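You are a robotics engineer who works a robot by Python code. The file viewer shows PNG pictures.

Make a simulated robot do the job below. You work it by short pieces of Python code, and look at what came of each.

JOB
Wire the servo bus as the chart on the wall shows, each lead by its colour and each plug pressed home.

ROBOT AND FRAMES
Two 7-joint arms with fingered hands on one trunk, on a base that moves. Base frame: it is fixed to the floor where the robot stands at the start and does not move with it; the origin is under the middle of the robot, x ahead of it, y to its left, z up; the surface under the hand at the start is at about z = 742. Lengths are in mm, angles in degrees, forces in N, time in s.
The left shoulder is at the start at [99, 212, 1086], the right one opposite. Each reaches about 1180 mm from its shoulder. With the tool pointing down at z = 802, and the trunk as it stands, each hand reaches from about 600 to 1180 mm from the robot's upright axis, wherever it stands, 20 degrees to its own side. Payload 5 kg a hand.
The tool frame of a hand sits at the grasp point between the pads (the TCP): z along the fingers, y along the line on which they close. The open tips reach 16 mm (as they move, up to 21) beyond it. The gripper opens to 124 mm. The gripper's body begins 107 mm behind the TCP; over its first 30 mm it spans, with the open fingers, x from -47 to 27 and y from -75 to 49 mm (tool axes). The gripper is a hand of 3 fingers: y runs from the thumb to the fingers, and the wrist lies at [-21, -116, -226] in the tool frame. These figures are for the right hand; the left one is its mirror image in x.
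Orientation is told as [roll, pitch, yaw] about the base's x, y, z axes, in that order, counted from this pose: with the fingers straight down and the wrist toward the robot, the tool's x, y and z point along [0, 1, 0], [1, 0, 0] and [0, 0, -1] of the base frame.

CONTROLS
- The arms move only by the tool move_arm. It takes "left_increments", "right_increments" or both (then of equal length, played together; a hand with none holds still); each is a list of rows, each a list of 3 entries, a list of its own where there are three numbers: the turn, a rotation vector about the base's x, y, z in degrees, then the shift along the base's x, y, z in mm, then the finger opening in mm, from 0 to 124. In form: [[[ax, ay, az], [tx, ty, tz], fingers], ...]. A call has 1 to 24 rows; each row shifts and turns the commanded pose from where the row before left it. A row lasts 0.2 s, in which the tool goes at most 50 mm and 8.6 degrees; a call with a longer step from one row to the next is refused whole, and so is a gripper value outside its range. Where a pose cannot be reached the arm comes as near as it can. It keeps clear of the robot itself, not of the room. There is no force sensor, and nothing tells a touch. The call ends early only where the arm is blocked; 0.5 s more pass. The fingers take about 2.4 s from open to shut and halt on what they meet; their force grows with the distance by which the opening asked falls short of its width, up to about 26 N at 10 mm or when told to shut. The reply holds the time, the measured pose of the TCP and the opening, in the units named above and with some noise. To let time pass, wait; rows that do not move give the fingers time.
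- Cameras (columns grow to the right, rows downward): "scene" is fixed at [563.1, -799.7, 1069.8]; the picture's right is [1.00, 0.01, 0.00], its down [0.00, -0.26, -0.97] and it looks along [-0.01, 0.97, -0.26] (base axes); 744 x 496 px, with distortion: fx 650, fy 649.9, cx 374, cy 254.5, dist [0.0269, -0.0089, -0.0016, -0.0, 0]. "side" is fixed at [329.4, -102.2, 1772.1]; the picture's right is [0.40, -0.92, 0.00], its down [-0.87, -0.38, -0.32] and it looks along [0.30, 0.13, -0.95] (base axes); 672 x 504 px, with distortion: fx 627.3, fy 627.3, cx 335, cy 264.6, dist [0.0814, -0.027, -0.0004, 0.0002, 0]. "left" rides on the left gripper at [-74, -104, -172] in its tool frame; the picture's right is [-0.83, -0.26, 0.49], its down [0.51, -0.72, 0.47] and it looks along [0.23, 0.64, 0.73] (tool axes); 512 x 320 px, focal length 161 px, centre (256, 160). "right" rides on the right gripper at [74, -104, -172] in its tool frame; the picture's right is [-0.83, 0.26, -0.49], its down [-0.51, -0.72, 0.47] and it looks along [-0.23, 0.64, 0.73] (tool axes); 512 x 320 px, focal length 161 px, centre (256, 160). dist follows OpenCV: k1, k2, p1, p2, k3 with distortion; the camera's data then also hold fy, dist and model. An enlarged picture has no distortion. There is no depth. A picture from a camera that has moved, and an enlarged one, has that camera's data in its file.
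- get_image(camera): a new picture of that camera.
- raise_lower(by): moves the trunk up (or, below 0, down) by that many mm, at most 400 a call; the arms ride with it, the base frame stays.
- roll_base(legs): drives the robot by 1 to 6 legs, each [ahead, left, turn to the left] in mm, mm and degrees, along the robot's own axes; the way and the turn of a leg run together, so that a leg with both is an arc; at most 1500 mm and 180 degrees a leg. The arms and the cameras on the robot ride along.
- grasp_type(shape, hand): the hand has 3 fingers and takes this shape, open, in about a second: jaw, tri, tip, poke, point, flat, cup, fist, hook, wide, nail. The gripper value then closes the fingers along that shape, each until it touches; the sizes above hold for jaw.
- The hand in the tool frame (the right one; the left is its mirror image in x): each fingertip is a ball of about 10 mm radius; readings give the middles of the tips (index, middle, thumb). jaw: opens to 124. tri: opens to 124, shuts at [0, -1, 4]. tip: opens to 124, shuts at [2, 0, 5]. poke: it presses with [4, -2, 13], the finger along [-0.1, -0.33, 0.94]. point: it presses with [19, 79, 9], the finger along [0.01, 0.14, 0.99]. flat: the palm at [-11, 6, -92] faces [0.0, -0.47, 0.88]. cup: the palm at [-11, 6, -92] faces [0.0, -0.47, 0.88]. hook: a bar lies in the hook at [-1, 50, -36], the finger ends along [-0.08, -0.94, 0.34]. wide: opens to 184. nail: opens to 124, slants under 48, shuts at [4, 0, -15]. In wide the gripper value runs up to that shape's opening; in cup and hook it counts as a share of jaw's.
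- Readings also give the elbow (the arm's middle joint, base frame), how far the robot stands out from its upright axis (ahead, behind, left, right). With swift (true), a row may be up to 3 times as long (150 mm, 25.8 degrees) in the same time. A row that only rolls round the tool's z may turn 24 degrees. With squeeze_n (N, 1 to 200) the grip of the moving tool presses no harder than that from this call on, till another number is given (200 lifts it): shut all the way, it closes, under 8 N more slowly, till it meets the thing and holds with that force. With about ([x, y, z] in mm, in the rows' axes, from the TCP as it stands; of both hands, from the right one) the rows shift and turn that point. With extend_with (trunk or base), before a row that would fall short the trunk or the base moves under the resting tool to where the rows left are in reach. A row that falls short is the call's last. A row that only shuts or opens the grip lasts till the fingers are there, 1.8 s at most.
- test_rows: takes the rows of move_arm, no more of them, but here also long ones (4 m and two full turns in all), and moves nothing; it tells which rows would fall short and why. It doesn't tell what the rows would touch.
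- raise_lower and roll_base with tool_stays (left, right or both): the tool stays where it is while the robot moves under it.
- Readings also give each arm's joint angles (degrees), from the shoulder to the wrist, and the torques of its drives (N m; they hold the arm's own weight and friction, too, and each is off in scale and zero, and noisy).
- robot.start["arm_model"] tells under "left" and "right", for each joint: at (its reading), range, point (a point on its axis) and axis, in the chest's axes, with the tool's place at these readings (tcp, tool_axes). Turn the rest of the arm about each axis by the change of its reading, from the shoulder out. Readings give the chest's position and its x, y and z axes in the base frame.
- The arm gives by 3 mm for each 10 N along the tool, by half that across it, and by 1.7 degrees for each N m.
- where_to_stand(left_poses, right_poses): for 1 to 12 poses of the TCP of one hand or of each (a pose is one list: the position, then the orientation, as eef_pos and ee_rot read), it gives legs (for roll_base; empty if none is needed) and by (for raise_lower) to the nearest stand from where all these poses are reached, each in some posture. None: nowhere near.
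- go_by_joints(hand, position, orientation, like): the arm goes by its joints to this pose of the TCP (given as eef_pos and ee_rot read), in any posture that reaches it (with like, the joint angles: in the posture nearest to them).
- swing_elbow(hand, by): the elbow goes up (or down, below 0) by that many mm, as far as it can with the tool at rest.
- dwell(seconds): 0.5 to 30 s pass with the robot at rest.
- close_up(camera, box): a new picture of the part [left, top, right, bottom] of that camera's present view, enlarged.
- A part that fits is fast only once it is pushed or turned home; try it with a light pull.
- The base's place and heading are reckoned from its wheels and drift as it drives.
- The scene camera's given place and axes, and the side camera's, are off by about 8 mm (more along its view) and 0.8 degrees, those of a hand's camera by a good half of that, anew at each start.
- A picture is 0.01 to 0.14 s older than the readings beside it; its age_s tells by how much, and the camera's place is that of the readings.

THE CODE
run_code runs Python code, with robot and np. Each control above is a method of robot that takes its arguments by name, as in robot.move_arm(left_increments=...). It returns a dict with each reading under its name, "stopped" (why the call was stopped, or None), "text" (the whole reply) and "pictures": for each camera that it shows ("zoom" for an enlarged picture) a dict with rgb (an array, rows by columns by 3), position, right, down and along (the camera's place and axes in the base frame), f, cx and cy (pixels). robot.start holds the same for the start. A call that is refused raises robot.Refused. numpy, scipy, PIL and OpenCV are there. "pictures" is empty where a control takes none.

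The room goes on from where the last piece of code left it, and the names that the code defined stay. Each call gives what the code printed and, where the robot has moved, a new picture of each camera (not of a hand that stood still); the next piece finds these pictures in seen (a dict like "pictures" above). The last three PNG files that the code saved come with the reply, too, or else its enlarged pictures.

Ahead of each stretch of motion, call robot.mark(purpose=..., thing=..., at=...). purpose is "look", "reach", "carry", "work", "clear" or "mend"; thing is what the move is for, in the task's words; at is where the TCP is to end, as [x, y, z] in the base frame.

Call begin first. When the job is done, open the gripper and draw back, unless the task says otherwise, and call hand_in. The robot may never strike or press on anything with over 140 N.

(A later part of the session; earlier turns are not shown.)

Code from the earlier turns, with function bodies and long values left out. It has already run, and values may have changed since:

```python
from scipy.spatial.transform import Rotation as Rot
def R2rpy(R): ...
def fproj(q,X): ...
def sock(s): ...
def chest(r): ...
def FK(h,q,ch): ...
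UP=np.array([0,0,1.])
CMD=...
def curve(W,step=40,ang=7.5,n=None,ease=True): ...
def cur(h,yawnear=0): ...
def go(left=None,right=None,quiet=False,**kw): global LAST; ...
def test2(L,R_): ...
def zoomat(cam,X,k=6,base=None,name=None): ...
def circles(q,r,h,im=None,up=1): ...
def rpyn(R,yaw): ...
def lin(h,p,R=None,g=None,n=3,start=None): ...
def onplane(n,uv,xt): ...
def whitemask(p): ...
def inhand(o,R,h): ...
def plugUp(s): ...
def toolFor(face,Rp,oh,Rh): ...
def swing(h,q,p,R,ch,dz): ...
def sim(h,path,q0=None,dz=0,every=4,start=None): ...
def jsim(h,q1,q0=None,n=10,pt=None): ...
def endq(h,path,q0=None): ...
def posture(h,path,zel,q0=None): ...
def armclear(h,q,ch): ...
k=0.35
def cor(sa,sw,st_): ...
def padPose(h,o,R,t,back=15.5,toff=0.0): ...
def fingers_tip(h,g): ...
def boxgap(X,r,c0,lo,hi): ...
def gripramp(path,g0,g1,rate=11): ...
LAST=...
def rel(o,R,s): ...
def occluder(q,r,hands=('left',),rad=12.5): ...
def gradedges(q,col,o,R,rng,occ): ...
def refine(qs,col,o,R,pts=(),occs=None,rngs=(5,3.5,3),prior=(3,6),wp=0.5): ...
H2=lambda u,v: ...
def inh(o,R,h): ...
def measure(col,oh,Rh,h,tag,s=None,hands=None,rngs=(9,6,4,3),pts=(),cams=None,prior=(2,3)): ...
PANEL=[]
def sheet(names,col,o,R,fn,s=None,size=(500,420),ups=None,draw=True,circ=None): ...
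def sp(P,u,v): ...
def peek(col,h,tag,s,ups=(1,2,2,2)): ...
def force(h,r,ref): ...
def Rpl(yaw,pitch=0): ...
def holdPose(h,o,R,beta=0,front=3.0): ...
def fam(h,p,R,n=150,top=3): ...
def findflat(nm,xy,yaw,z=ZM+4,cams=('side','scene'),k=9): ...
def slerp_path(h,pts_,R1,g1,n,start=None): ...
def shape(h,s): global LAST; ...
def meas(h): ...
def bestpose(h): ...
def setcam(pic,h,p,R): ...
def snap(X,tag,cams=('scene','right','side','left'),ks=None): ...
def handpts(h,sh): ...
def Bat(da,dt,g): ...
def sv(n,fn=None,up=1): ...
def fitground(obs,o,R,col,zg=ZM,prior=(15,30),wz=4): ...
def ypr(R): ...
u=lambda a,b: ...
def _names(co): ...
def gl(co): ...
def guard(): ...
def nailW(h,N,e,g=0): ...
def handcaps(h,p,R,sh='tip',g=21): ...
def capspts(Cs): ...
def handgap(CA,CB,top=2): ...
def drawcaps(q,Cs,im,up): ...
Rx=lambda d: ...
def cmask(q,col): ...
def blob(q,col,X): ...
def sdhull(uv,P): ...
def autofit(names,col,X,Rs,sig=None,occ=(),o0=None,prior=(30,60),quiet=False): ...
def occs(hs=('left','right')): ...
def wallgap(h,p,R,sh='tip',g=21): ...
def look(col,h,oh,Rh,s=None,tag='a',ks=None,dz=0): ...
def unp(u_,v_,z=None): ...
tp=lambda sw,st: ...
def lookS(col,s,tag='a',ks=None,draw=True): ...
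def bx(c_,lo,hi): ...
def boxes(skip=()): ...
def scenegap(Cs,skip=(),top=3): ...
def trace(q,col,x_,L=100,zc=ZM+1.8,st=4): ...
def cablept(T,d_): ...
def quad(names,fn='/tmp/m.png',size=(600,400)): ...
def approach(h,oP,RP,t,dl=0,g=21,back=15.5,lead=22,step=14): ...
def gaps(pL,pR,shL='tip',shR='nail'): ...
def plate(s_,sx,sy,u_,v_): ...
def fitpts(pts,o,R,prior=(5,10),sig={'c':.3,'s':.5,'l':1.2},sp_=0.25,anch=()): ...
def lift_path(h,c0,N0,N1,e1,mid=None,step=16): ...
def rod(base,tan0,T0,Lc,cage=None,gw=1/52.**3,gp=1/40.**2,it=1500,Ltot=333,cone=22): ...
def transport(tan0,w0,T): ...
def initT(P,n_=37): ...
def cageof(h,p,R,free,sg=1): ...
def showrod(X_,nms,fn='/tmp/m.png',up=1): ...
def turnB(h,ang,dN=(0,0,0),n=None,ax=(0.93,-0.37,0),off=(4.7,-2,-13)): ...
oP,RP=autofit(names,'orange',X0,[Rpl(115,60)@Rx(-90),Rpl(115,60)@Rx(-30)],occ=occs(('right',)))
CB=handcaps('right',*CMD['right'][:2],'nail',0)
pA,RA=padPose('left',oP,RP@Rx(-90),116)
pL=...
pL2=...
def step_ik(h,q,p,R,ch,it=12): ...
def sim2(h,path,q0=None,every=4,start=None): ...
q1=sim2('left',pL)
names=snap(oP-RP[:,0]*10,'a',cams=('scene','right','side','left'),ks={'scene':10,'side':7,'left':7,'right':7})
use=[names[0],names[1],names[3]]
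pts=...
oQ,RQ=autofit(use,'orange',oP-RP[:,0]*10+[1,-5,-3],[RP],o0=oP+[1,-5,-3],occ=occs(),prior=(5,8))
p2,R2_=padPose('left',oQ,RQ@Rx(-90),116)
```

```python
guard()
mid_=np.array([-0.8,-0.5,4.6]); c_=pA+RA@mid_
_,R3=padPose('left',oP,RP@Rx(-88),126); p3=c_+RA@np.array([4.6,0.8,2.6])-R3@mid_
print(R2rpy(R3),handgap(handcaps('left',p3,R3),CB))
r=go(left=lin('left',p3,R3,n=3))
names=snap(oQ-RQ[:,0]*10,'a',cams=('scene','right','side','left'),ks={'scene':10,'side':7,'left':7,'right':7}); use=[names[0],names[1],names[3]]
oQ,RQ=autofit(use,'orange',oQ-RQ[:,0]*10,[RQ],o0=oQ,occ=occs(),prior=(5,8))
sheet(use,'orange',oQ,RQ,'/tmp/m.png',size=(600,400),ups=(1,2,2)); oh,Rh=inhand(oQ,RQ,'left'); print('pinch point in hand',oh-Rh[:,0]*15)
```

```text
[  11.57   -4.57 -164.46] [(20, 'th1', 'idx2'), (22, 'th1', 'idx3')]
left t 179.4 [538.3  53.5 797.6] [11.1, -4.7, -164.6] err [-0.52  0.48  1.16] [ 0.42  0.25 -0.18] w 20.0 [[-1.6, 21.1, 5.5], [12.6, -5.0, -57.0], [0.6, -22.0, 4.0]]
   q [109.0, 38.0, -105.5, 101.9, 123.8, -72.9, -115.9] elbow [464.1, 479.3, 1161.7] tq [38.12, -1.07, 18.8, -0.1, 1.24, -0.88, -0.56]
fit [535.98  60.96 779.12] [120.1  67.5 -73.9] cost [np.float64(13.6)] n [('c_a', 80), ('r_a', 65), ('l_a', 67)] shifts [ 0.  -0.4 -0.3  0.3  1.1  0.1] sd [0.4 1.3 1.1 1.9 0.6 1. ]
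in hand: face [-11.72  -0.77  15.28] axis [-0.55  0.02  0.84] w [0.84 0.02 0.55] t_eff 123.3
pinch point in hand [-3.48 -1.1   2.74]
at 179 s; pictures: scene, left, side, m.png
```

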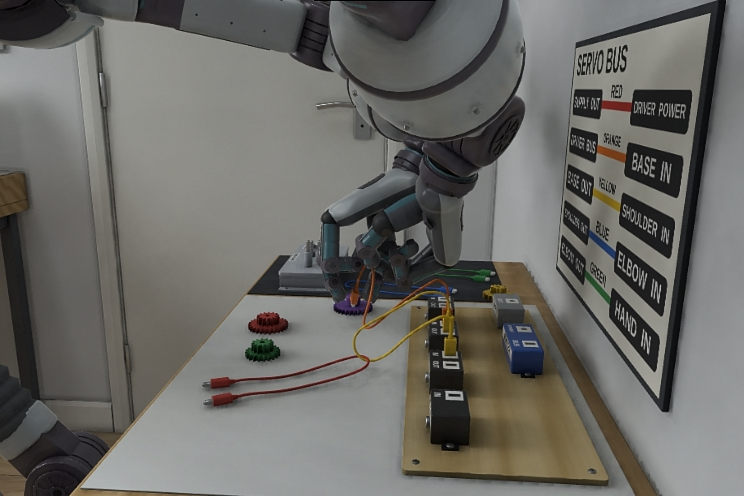

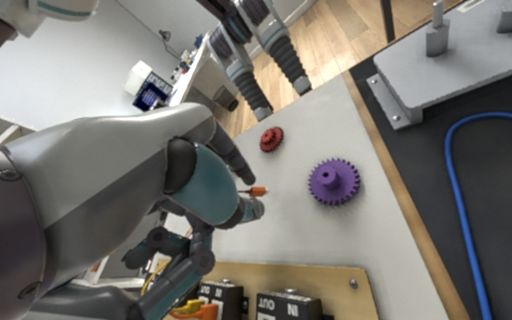

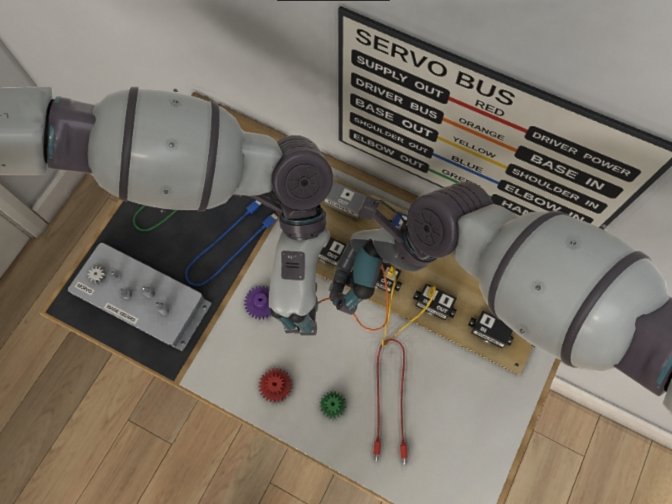

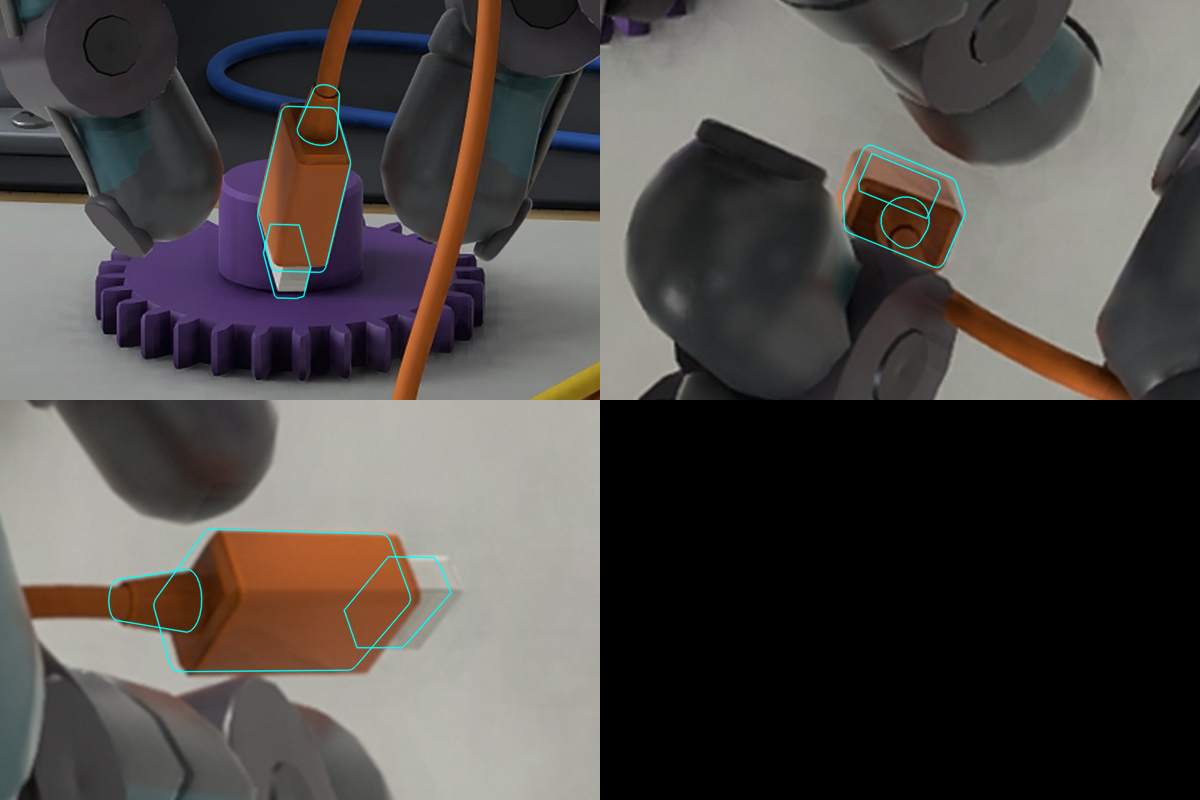

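```python
guard()
c_=p3+R3@mid_; _,R4=padPose('left',oP,RP@Rx(-88),122); p4=c_+R3@np.array([-2.8,-0.4,-1.6])-R4@mid_
r=go(left=[(p4,R4,21),(p4,R4,0)],squeeze_n=15)
names=snap(oQ-RQ[:,0]*10,'a',cams=('scene','right','side','left'),ks={'scene':10,'side':7,'left':7,'right':7}); use=[names[0],names[1],names[3]]
oQ,RQ=autofit(use,'orange',oQ-RQ[:,0]*10,[RQ],o0=oQ,occ=occs(),prior=(3,6))
sheet(use,'orange',oQ,RQ,'/tmp/m.png',size=(600,400),ups=(1,2,2)); oh,Rh=inhand(oQ,RQ,'left'); print('pinch point in hand',oh-Rh[:,0]*15)
```

```text
left t 181.0 [538.1  57.3 799.3] [7.3, -4.7, -164.6] err [-0.45  1.52  1.89] [ 0.23  0.19 -0.16] w 1.5 [[-3.3, 9.7, 5.5], [11.4, -5.3, -64.1], [1.5, -12.0, 3.3]]
   q [111.4, 36.3, -107.8, 101.4, 124.4, -74.1, -113.4] elbow [475.2, 464.9, 1170.2] tq [38.67, -1.52, 18.32, -0.93, 1.2, -1.08, -0.5]
fit [536.33  60.4  779.09] [100.4  70.4 -89.4] cost [np.float64(2.8)] n [('c_a', 34), ('l_a', 68)] shifts [-0.1 -0.  -0.   0.9] sd [0.7 1.3 0.6 4.7 3.  7.5]
in hand: face [-7.42 -0.56 17.51] axis [-0.45 -0.11  0.88] w [0.88 0.07 0.46] t_eff 117.2
pinch point in hand [-0.6   1.02  4.25]
at 181 s; pictures: scene, left, side, m.png
```

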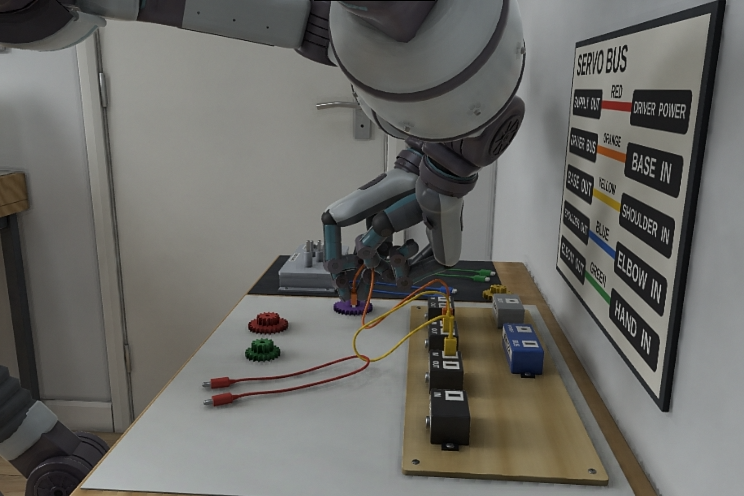

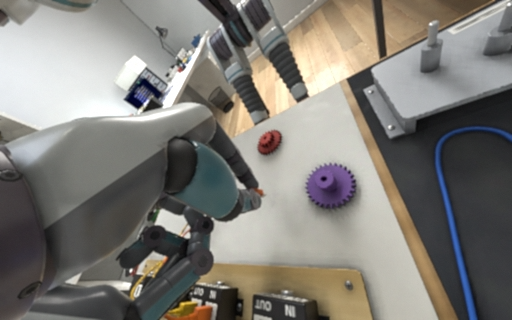

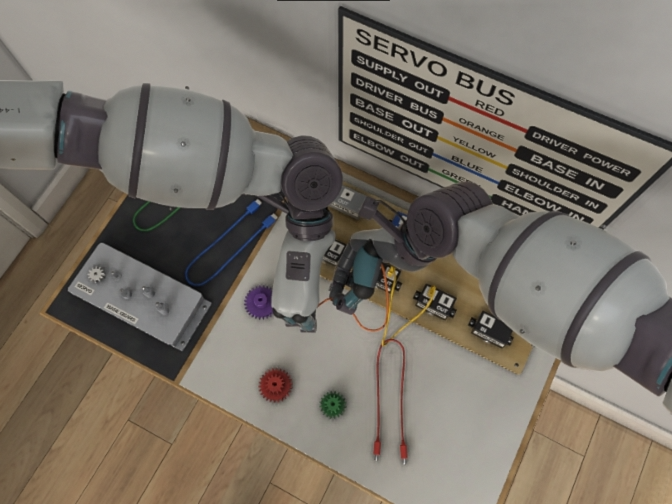

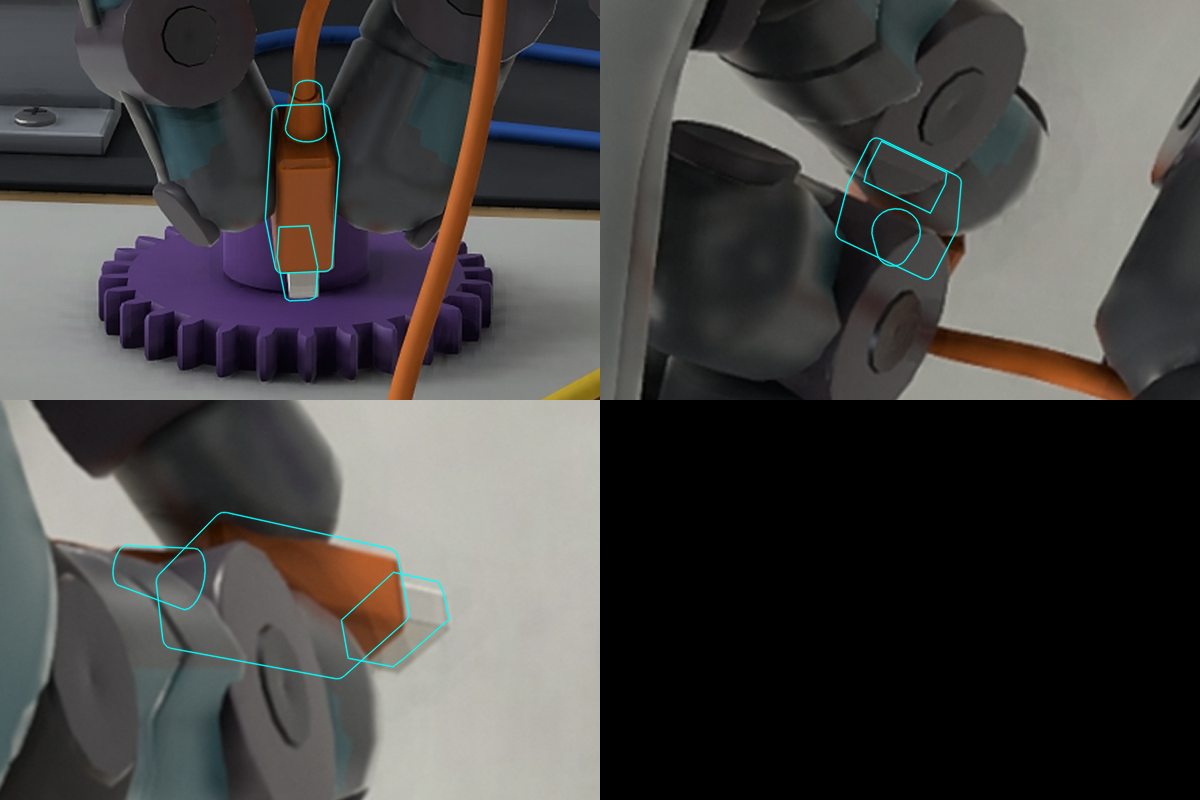

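```python
guard()
zoomat('scene',oP+[5,-15,40],8,name='c_b'); sv('c_b',up=1.5)
for s_ in(1,-1):
    pH,RH=toolFor(sock('BUS')+UP*22,plugUp(s_),oh,Rh); eH=rpyn(RH,-90)
    if abs(eH[2]+90)<60: break
sU=s_; print(s_,pH,eH)
cr=cur('right',30); cr[6]=14
pR=[(CMD['right'][0],CMD['right'][1],14)]+curve([cr,[*(cr[:3]+[8,-30,42]),36,42,32,14],[580,-150,915,22,20,45,14],[590,-270,890,8,0,60,14]],step=40)
pL=[tuple(CMD['left'])]*5+curve([cur('left',-160),[572,55,850,9,-4,-152,0],[670,-10,880,19,0,-115,0],[*(pH+[-12,8,24]),*eH,0],[*pH,*eH,0]],step=28)
print(len(pL),len(pR),test2(pL,pR).split('\n')[:2]); print(gaps(pL,pR)); print([scenegap(handcaps('left',p_,R_,'tip',6),top=1)[0][0] for p_,R_,g_ in pL]); sim2('left',pL); sim2('right',pR)
```

```text
1 [747.71 -78.24 818.77] [ 27.2   -6.03 -90.01]
19 12 ['every row is in reach', 'left fingertips at the last pose, as now bent (base frame): [[747.0, -88.0, 815.0], [729.0, -66.0, 881.0], [750.0, -66.0, 816.0]]']
[18, 29, 56, 76, 93, 118, 142, 152, 156, 160, 166, 161, 147, 138, 133, 123, 114, 114, 117]
[49, 49, 49, 49, 49, 57, 74, 75, 75, 77, 65, 58, 57, 59, 60, 65, 57, 37, 26]
0 [539.  56. 797.] [ 111.   36. -108.  102.  124.  -74. -113.] elb [ 475.  468. 1171.] (154, 118) 0.0
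4 [539.  56. 797.] [ 111.   36. -108.  102.  124.  -74. -113.] elb [ 475.  468. 1171.] (154, 118) 0.0
8 [595.  48. 862.] [ 115.   41. -104.  103.  127.  -64. -100.] elb [ 456.  500. 1201.] (221, 101) 0.0
12 [667.  -8. 880.] [ 120.   40. -108.  105.  115.  -39.  -73.] elb [ 465.  489. 1229.] (240, 113) 0.0
16 [729. -65. 850.] [ 119.   34. -114.  105.   61.  -20.   -8.] elb [ 491.  449. 1221.] (188, 133) 0.0
18 [748. -78. 819.] [ 116.   31. -113.  100.   59.  -18.   -7.] elb [ 500.  429. 1196.] (156, 116) 0.0
left worst (table, wall) [154 101] miss 0.0 joint step 24
0 [555.  12. 840.] [ 118.   35. -113.  102.  114.  -54.   47.] elb [ 484. -462. 1213.] (180, 102) 0.0
4 [573. -87. 907.] [ 124.   48. -111.  110.  109.  -57.   32.] elb [ 418. -546. 1254.] (266, 113) 0.0
8 [ 585. -199.  911.] [ 124.   64. -109.  116.  102.  -51.    2.] elb [ 316. -626. 1244.] (283, 150) 0.0
11 [ 590. -270.  890.] [ 120.   74. -107.  116.  107.  -44.  -27.] elb [ 241. -662. 1223.] (277, 171) 0.0
right worst (table, wall) [180 101] miss 0.0 joint step 12
at 181 s; pictures: scene, side, c_b.png
```

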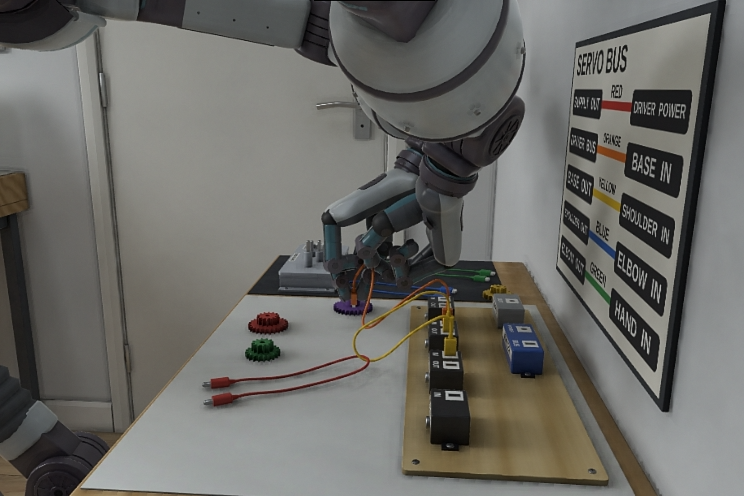

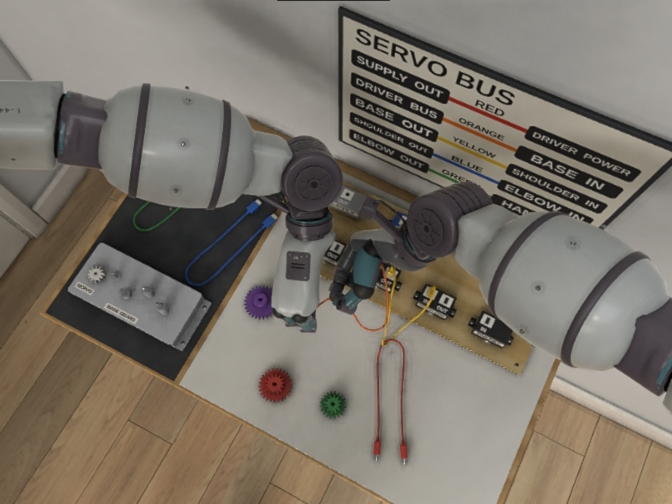

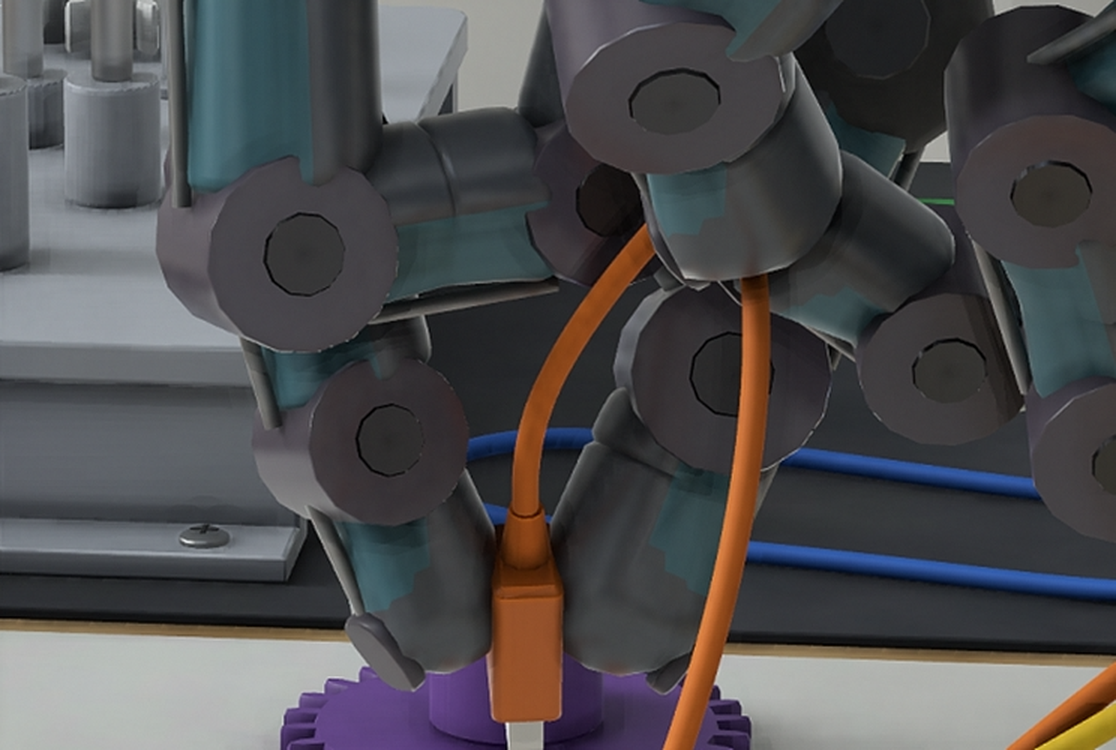

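```python
guard()
pR=[(CMD['right'][0],CMD['right'][1],14)]+curve([cr,[*(cr[:3]+[8,-30,42]),36,42,32,14],[565,-130,910,20,20,26,14],[550,-205,885,6,0,18,14]],step=40)
print(len(pR),test2(pL,pR).split('\n')[0],gaps(pL,pR)); sim2('right',pR,every=20)
robot.mark(purpose='carry',thing='orange plug to DRIVER BUS',at=pH.round().tolist())
r=go(left=pL,right=pR)
names,o,R=look('orange','left',oh,Rh,'BUS',ks={'right':10})
```

```text
11 every row is in reach [18, 29, 54, 77, 98, 127, 142, 149, 153, 151, 141, 126, 115, 111, 105, 97, 93, 98, 100]
0 [555.  12. 840.] [ 118.   35. -113.  102.  114.  -54.   47.] elb [ 484. -462. 1213.] (180, 102) 0.0
10 [ 550. -205.  885.] [ 126.   72. -119.  137.   44.  -49.   67.] elb [ 254. -657. 1237.] (282, 303) 0.0
right worst (table, wall) [180 100] miss 0.0 joint step 14
left t 185.9 [746.8 -77.  820.2] [26.9, -6.0, -90.3] err [-0.91  1.24  1.43] [ 0.03  0.3  -0.33] w 2.5 [[-3.3, 9.7, 5.5], [11.8, -2.9, -70.9], [2.5, -10.6, 2.7]]
   q [114.3, 31.4, -111.8, 100.1, 61.9, -19.1, -10.8] elbow [497.1, 429.6, 1192.0] tq [41.52, -1.97, 20.37, -1.41, 0.03, 0.81, -0.47]
right t 185.9 [ 549.4 -203.2  885.7] [6.3, -0.1, 18.0] err [-0.6  1.8  0.7] [ 0.32 -0.    0.  ] w 14.8 [[5.3, 17.2, -14.5], [-12.2, -4.3, -57.4], [3.4, -18.2, -16.1]]
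   q [126.6, 71.7, -119.7, 136.9, 43.9, -47.8, 67.0] elbow [251.4, -653.9, 1240.2] tq [21.62, -2.33, 13.52, 4.31, -0.8, 0.49, 0.16]
at 186 s; pictures: scene, right, left, side, m.png
```

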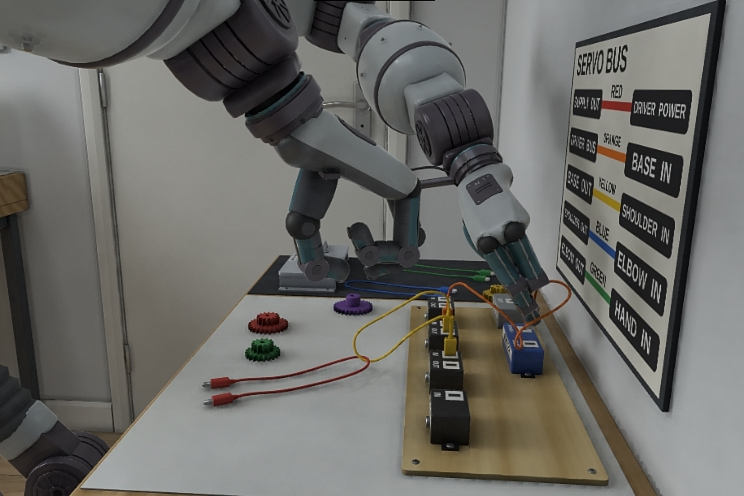

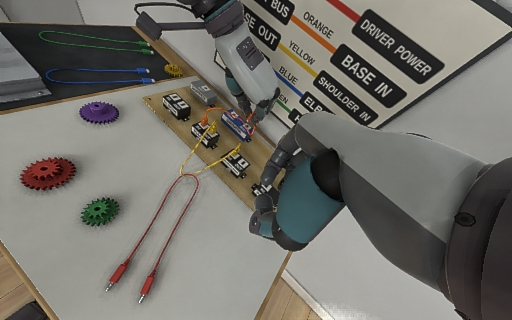

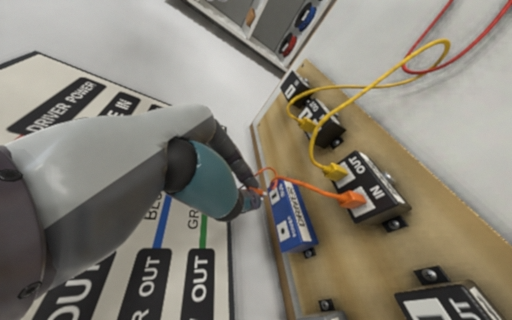

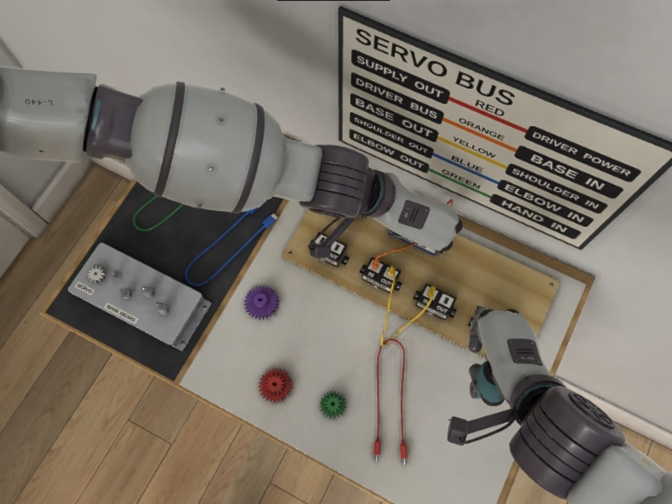

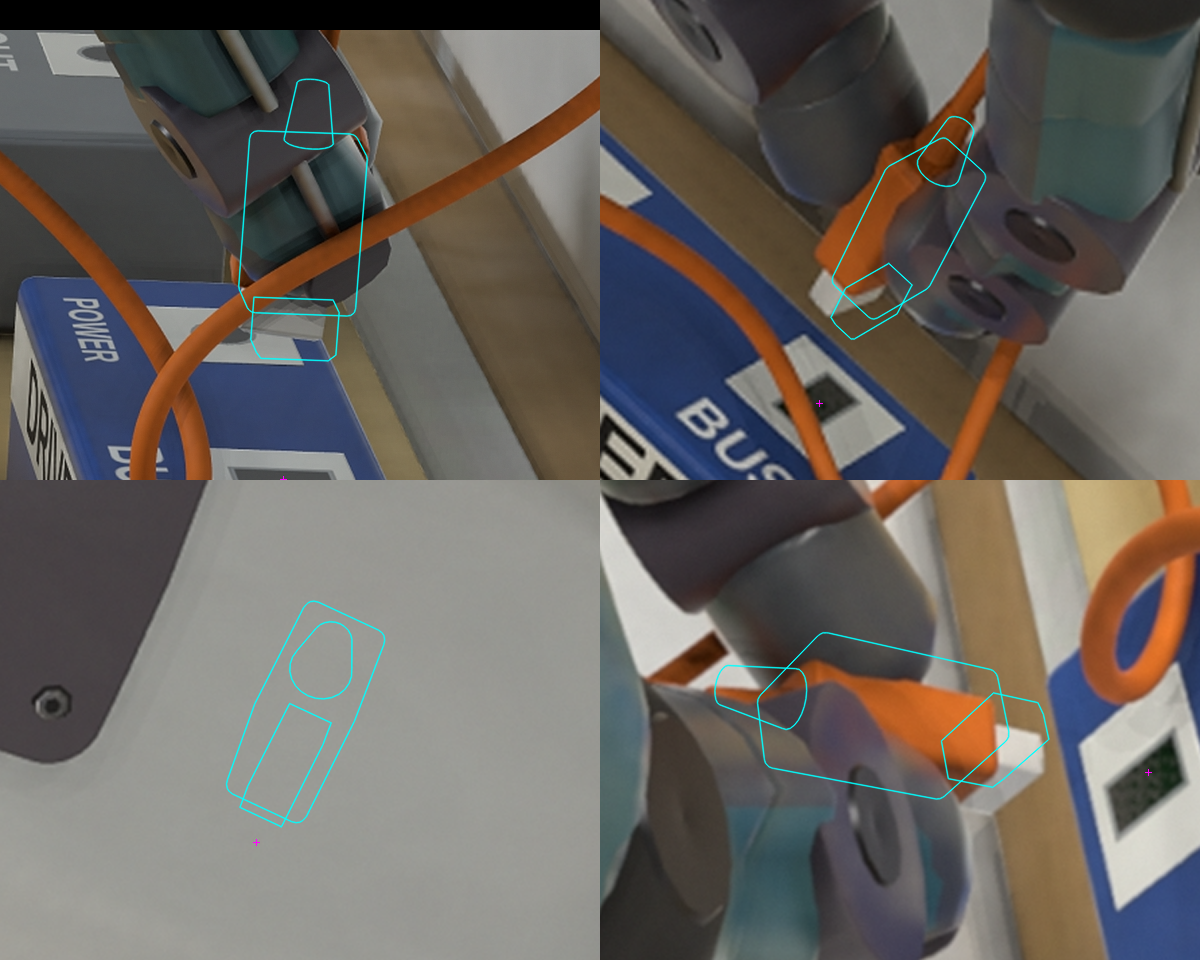

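```python
guard()
S=sock('BUS')
zoomat('scene',S+[0,-10,25],5,name='c_b'); zoomat('right',S+[0,-10,20],6,name='r_b'); zoomat('left',S+[0,-20,20],3,name='l_b'); quad(['c_b','r_b','l_b'],'/tmp/q.png',size=(700,450))
sheet([names[0],names[1],names[3]],'orange',o-UP*14,R,'/tmp/m.png','BUS',size=(700,600),ups=(2,3,3),draw=False)
```

```text
at 186 s; pictures: q.png, m.png
```

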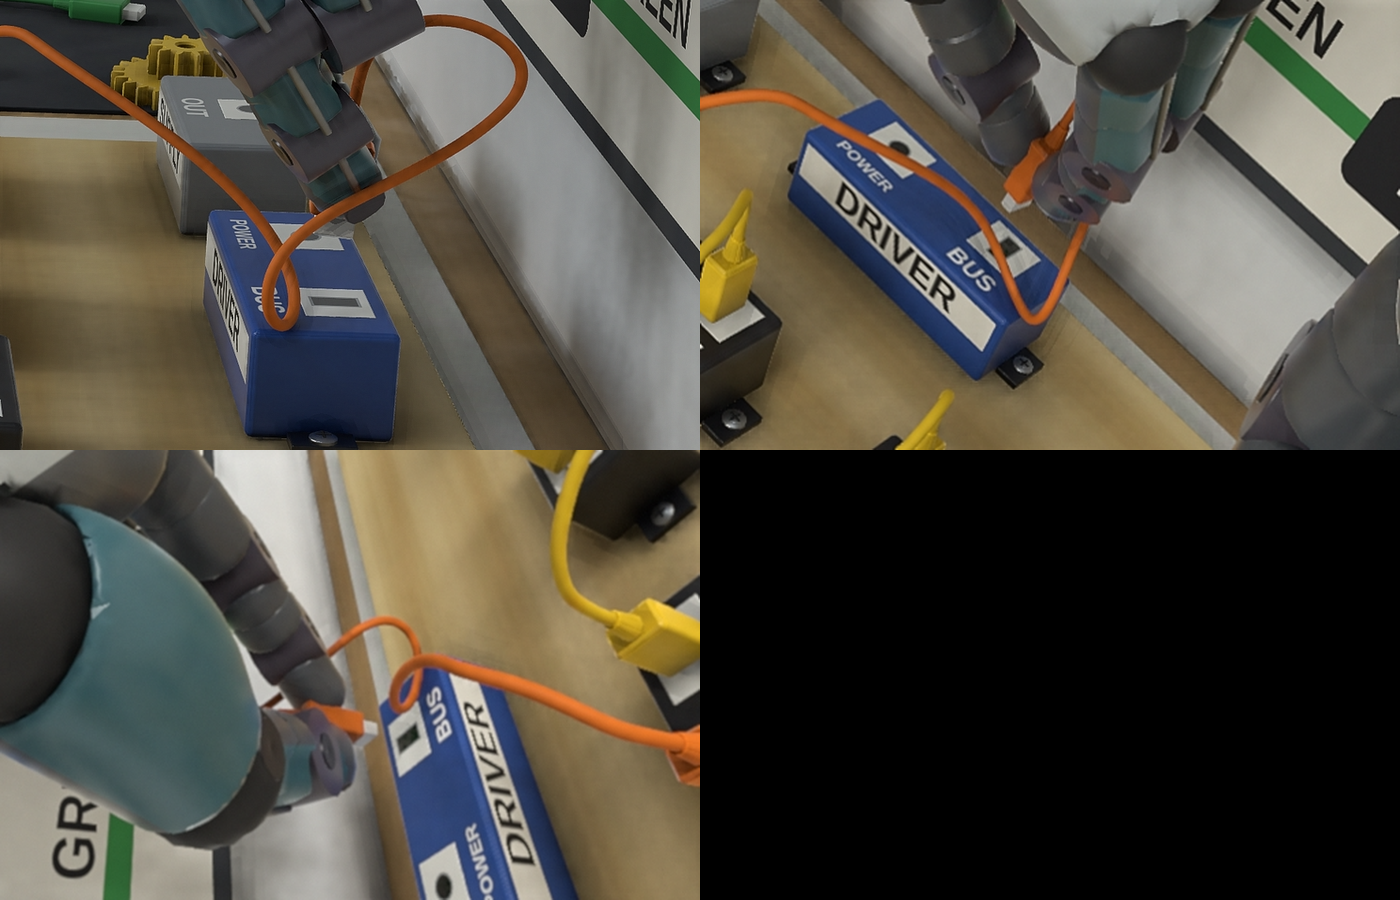

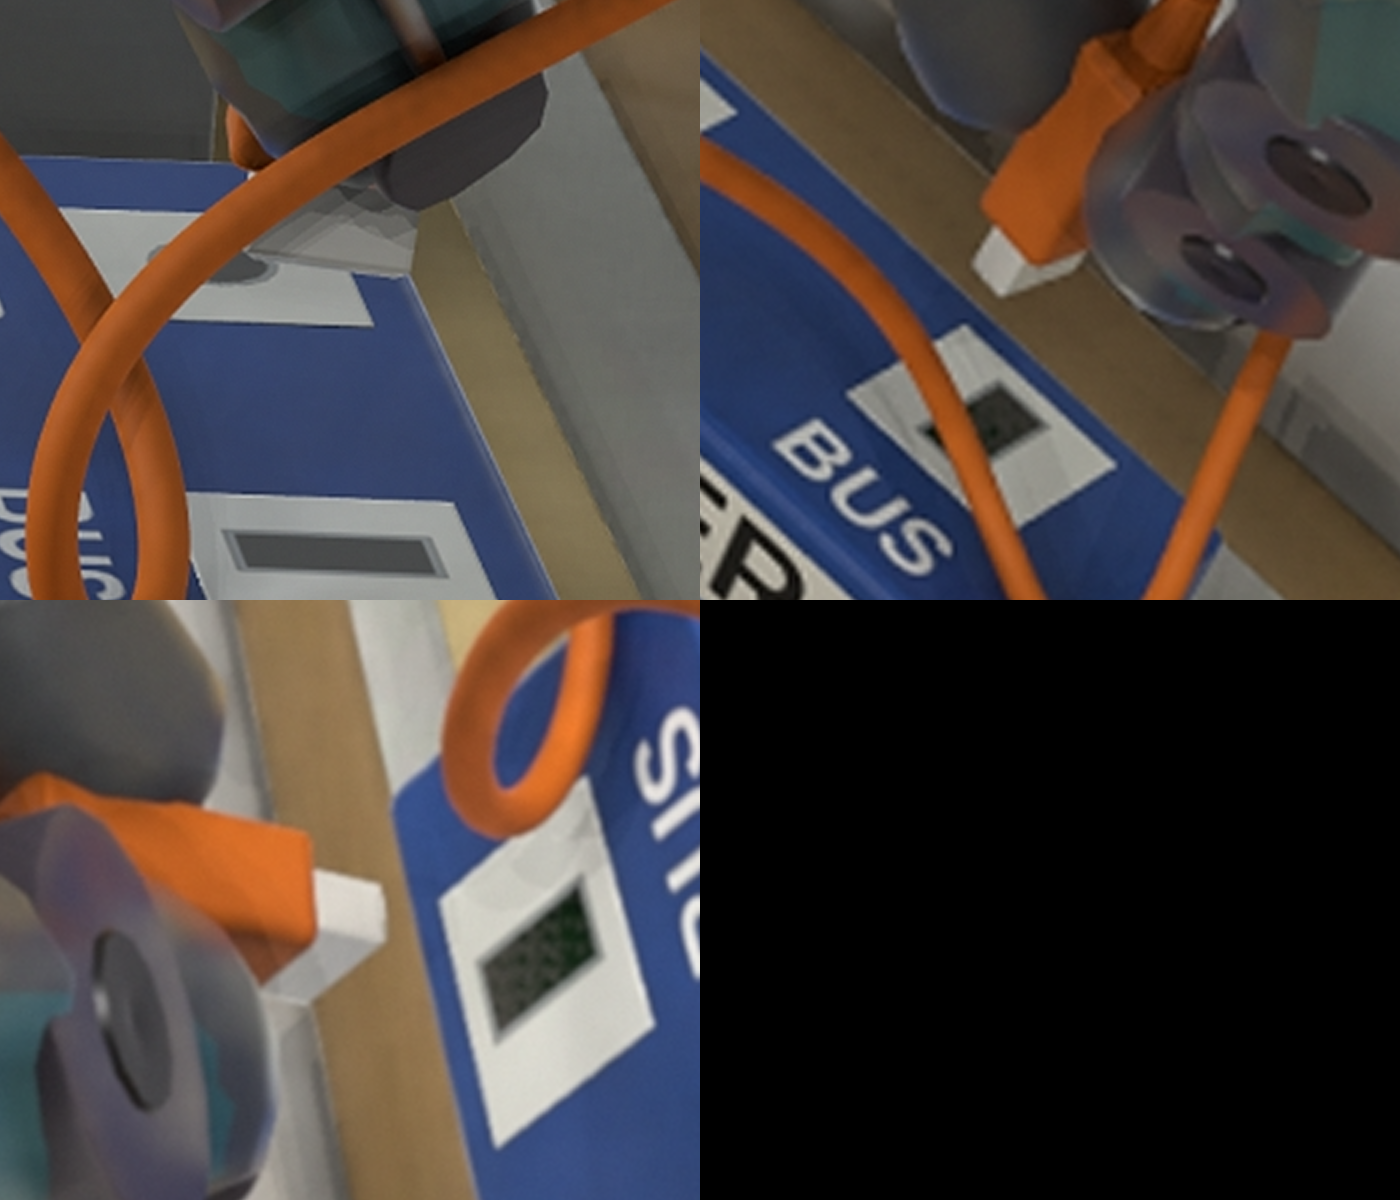

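```python
guard()
import inspect
print(CMD['left'][0],R2rpy(CMD['left'][1]),CMD['left'][2:] if len(CMD['left'])>2 else '')
print(names,o,R,oh,Rh,S)
print(PANEL.keys() if hasattr(PANEL,'keys') else len(PANEL))
```

```text
[747.71 -78.24 818.77] [ 27.2   -6.03 -90.01] [0.0]
['c_a', 'r_a', 's_a', 'l_a'] [749.12 -79.68 799.85] [[ 0.    1.   -0.07]
 [ 0.   -0.07 -1.  ]
 [-1.    0.   -0.  ]] [-7.42 -0.56 17.51] [[-0.45  0.88 -0.11]
 [-0.11  0.07  0.99]
 [ 0.88  0.46  0.06]] [749.12 -79.68 777.85]
3
at 186 s; pictures: none, as the robot has not moved
```

```python
print([P[1:] for P in PANEL])
from PIL import Image
Image.open('/tmp/m.png').save('/tmp/m2.png')
```

```text
[(2, np.int64(382), np.int64(344), (700, 600)), (3, np.int64(-321), np.int64(275), (700, 600)), (3, np.int64(533), np.int64(-396), (700, 600))]
at 186 s; pictures: m2.png
```

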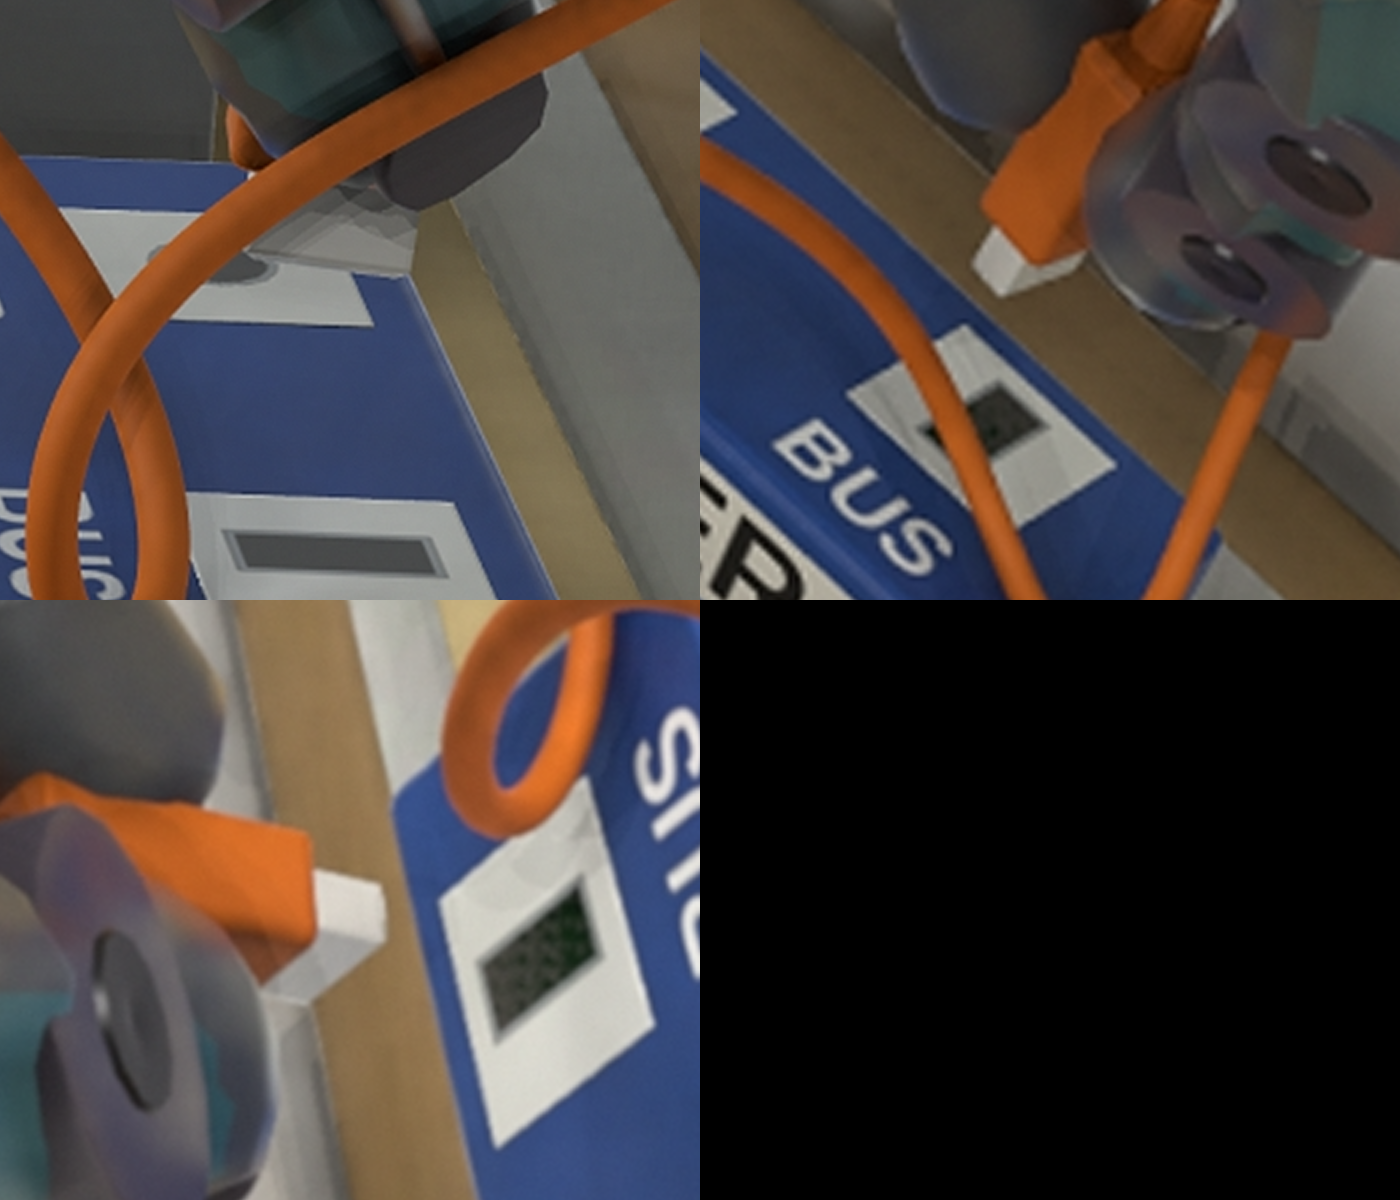

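```python
print(k)
pts=[sp(tp(-1,1),250,250),sp(tp(1,1),408,276),sp(cor(1,-1,1),236,162),
 sp(cor(1,-1,-1),982,208),sp(cor(1,-1,1),1036,263),sp(cor(-1,-1,-1),1088,43),sp(tp(-1,-1),974,263),sp(tp(-1,1),1002,295),
 sp(cor(1,-1,1),308,833),sp(cor(1,-1,-1),313,940),sp(tp(-1,1),381,884),sp(tp(-1,-1),384,938),sp(tp(1,-1),305,1003)]
an=[plate('BUS',-1,1,188,492),plate('BUS',1,1,455,502),plate('BUS',-1,1,847,394),plate('BUS',1,1,964,324),plate('BUS',1,-1,1116,465),
 plate('BUS',1,-1,440,900),plate('BUS',-1,-1,586,777),plate('BUS',-1,1,654,1023),plate('BUS',1,1,496,1148)]
o1,R1=fitpts(pts,o,R,anch=an); rel(o1,R1,'BUS'); oh1,Rh1=inhand(o1,R1,'left')
```

```text
0.35
res mm [ 0.1  0.3 -0.2 -0.3  0.2  0.   0.1 -0.6 -0.   0.3 -0.1 -0.1 -0.   0.  -0.1  0.2 -0.2 -0.2 -0.2 -0.4  0.   0.4  0.   0.4  0.2 -0.2 -1.  -0.  -0.  -0.   0.2
 -0.   0.2  0.2 -0.2 -0.2  0.1  0.2 -0.   0.1 -0.2  0.   0.1 -0.3] shifts [ 0.3  0.  -0.3  0.1 -0.   1.2] sd [0.2 0.2 0.2 0.7 0.8 1.8]
tip-socket [-1.37  3.01 18.12] axis [-0.03  0.09 -1.  ] tilt deg [-1.51  5.44] yaw -5.9
in hand: face [-7.13 -2.77 14.69] axis [-0.47 -0.2   0.86] w [0.85 0.17 0.5 ] t_eff 118.4
at 186 s; pictures: none, as the robot has not moved
```

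```python
oh,Rh=oh1,Rh1
for dz in (9.3,0,-9):
    p,Rt=toolFor(S+UP*dz,plugUp(1),oh,Rh); print(dz,p,R2rpy(Rt),wallgap('left',p,Rt,'tip',8),scenegap(handcaps('left',p,Rt,'tip',8)))
p,Rt=toolFor(S+UP*9.3,plugUp(1),oh,Rh)
path=lin('left',p,Rt,n=3)
print(sim2('left',path))
print(LAST['left_joint angles'])
print(gaps((p,Rt,8),CMD['right']))
```

```text
9.3 [748.37 -79.2  803.69] [ 28.36 -11.57 -84.17] 53.0 [(9, 'drv', 'th2'), (40, 'board', 'th2'), (45, 'bBI', 'thenar')]
0 [748.37 -79.2  794.39] [ 28.36 -11.57 -84.17] 53.0 [(0, 'drv', 'th2'), (31, 'board', 'th2'), (39, 'bBI', 'thenar')]
-9 [748.37 -79.2  785.39] [ 28.36 -11.57 -84.17] 53.0 [(-9, 'drv', 'th2'), (22, 'board', 'th2'), (34, 'bBI', 'thenar')]
0 [748. -79. 813.] [ 109.   33. -106.  101.   53.  -21.   -5.] elb [ 487.  442. 1156.] (144, 124) 0.0
2 [748. -79. 804.] [ 102.   34. -100.  101.   43.  -23.    1.] elb [ 469.  453. 1111.] (125, 136) 0.0
left worst (table, wall) [125 124] miss 0.0 joint step 9
[101.89  34.41 -99.58 101.27  43.24 -22.89   1.09]
[114.3, 31.4, -111.8, 100.1, 61.9, -19.1, -10.8]
Traceback (most recent call last):
  File "code191", line 8, in <module>
    print(gaps((p,Rt,8),CMD['right']))
          ~~~~^^^^^^^^^^^^^^^^^^^^^^^
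  File "code147", line 9, in gaps
    def gaps(pL,pR,shL='tip',shR='nail'): return [handgap(handcaps('left',*pL[min(i,len(pL)-1)][:2],shL,max(pL[min(i,len(pL)-1)][2],10)),handcaps('right',*pR[min(i,len(pR)-1)][:2],shR,max(pR[min(i,len(pR)-1)][2],10)),1)[0][0] for i in range(max(len(pL),len(pR)))]
                                                          ~~~~~~~~^^^^^^^^^^^^^^^^^^^^^^^^^^^^^^^^^^^^^^^^^^^^^^^^^^^^^^^^^^^^^^^^^^^^^^
ValueError: matmul: Input operand 0 does not have enough dimensions (has 0, gufunc core with signature (n?,k),(k,m?)->(n?,m?) requires 1)
at 186 s; pictures: none, as the robot has not moved
```

```python
print([k_ for k_ in LAST.keys()])
print(LAST['text'])
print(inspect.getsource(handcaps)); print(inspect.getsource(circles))
```

```text
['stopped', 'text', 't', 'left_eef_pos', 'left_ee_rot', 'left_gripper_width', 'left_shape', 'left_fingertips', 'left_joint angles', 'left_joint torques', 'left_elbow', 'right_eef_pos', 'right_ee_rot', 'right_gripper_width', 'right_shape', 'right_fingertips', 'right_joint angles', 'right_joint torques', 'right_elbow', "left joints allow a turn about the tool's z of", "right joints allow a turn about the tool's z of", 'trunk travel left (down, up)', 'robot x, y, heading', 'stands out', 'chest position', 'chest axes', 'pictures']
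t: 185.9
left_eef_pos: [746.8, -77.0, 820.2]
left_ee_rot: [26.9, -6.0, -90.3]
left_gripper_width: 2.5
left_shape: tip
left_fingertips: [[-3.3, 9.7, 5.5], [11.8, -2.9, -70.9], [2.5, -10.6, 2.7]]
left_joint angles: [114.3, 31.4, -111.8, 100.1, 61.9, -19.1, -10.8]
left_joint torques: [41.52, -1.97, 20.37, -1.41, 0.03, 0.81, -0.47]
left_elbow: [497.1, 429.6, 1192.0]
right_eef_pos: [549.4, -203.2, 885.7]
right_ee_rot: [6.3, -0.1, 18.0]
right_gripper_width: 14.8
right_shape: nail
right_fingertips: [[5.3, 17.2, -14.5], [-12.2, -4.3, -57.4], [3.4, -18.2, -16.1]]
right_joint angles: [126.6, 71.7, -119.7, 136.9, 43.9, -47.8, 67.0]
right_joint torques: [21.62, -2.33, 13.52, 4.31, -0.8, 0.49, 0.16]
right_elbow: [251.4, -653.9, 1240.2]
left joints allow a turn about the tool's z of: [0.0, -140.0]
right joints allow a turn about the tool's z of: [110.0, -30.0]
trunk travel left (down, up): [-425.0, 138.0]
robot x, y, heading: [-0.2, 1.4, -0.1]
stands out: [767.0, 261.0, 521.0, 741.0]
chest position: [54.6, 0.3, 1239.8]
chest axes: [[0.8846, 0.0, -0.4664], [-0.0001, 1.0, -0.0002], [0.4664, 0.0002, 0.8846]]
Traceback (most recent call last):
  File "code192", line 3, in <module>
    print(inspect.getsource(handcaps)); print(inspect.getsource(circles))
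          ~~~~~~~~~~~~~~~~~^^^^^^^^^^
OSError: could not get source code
at 186 s; pictures: none, as the robot has not moved
```

```python
p,Rt=toolFor(S+UP*9.8,plugUp(1),oh,Rh)
robot.mark(purpose='carry',thing='orange plug to DRIVER BUS',at=p.tolist())
r=go(left=lin('left',p,Rt,n=3))
ref=r['left_joint torques']
names,o,R=look('orange','left',oh,Rh,'BUS')
sheet(names,'orange',o,R,'/tmp/m.png','BUS',size=(700,600),ups=(2,3,3,3),draw=False)
```

```text
left t 187.0 [747.9 -79.2 804. ] [28.3, -11.7, -84.3] err [-0.47 -0.   -0.19] [-0.13  0.05 -0.14] w 2.5 [[-3.3, 9.7, 5.5], [11.8, -2.9, -70.9], [2.5, -10.6, 2.7]]
   q [102.0, 34.6, -99.8, 101.4, 43.8, -22.5, 0.6] elbow [467.3, 453.7, 1114.0] tq [39.21, -0.87, 20.26, 1.09, -0.14, 0.94, -0.47]
at 187 s; pictures: scene, left, side, m.png
```

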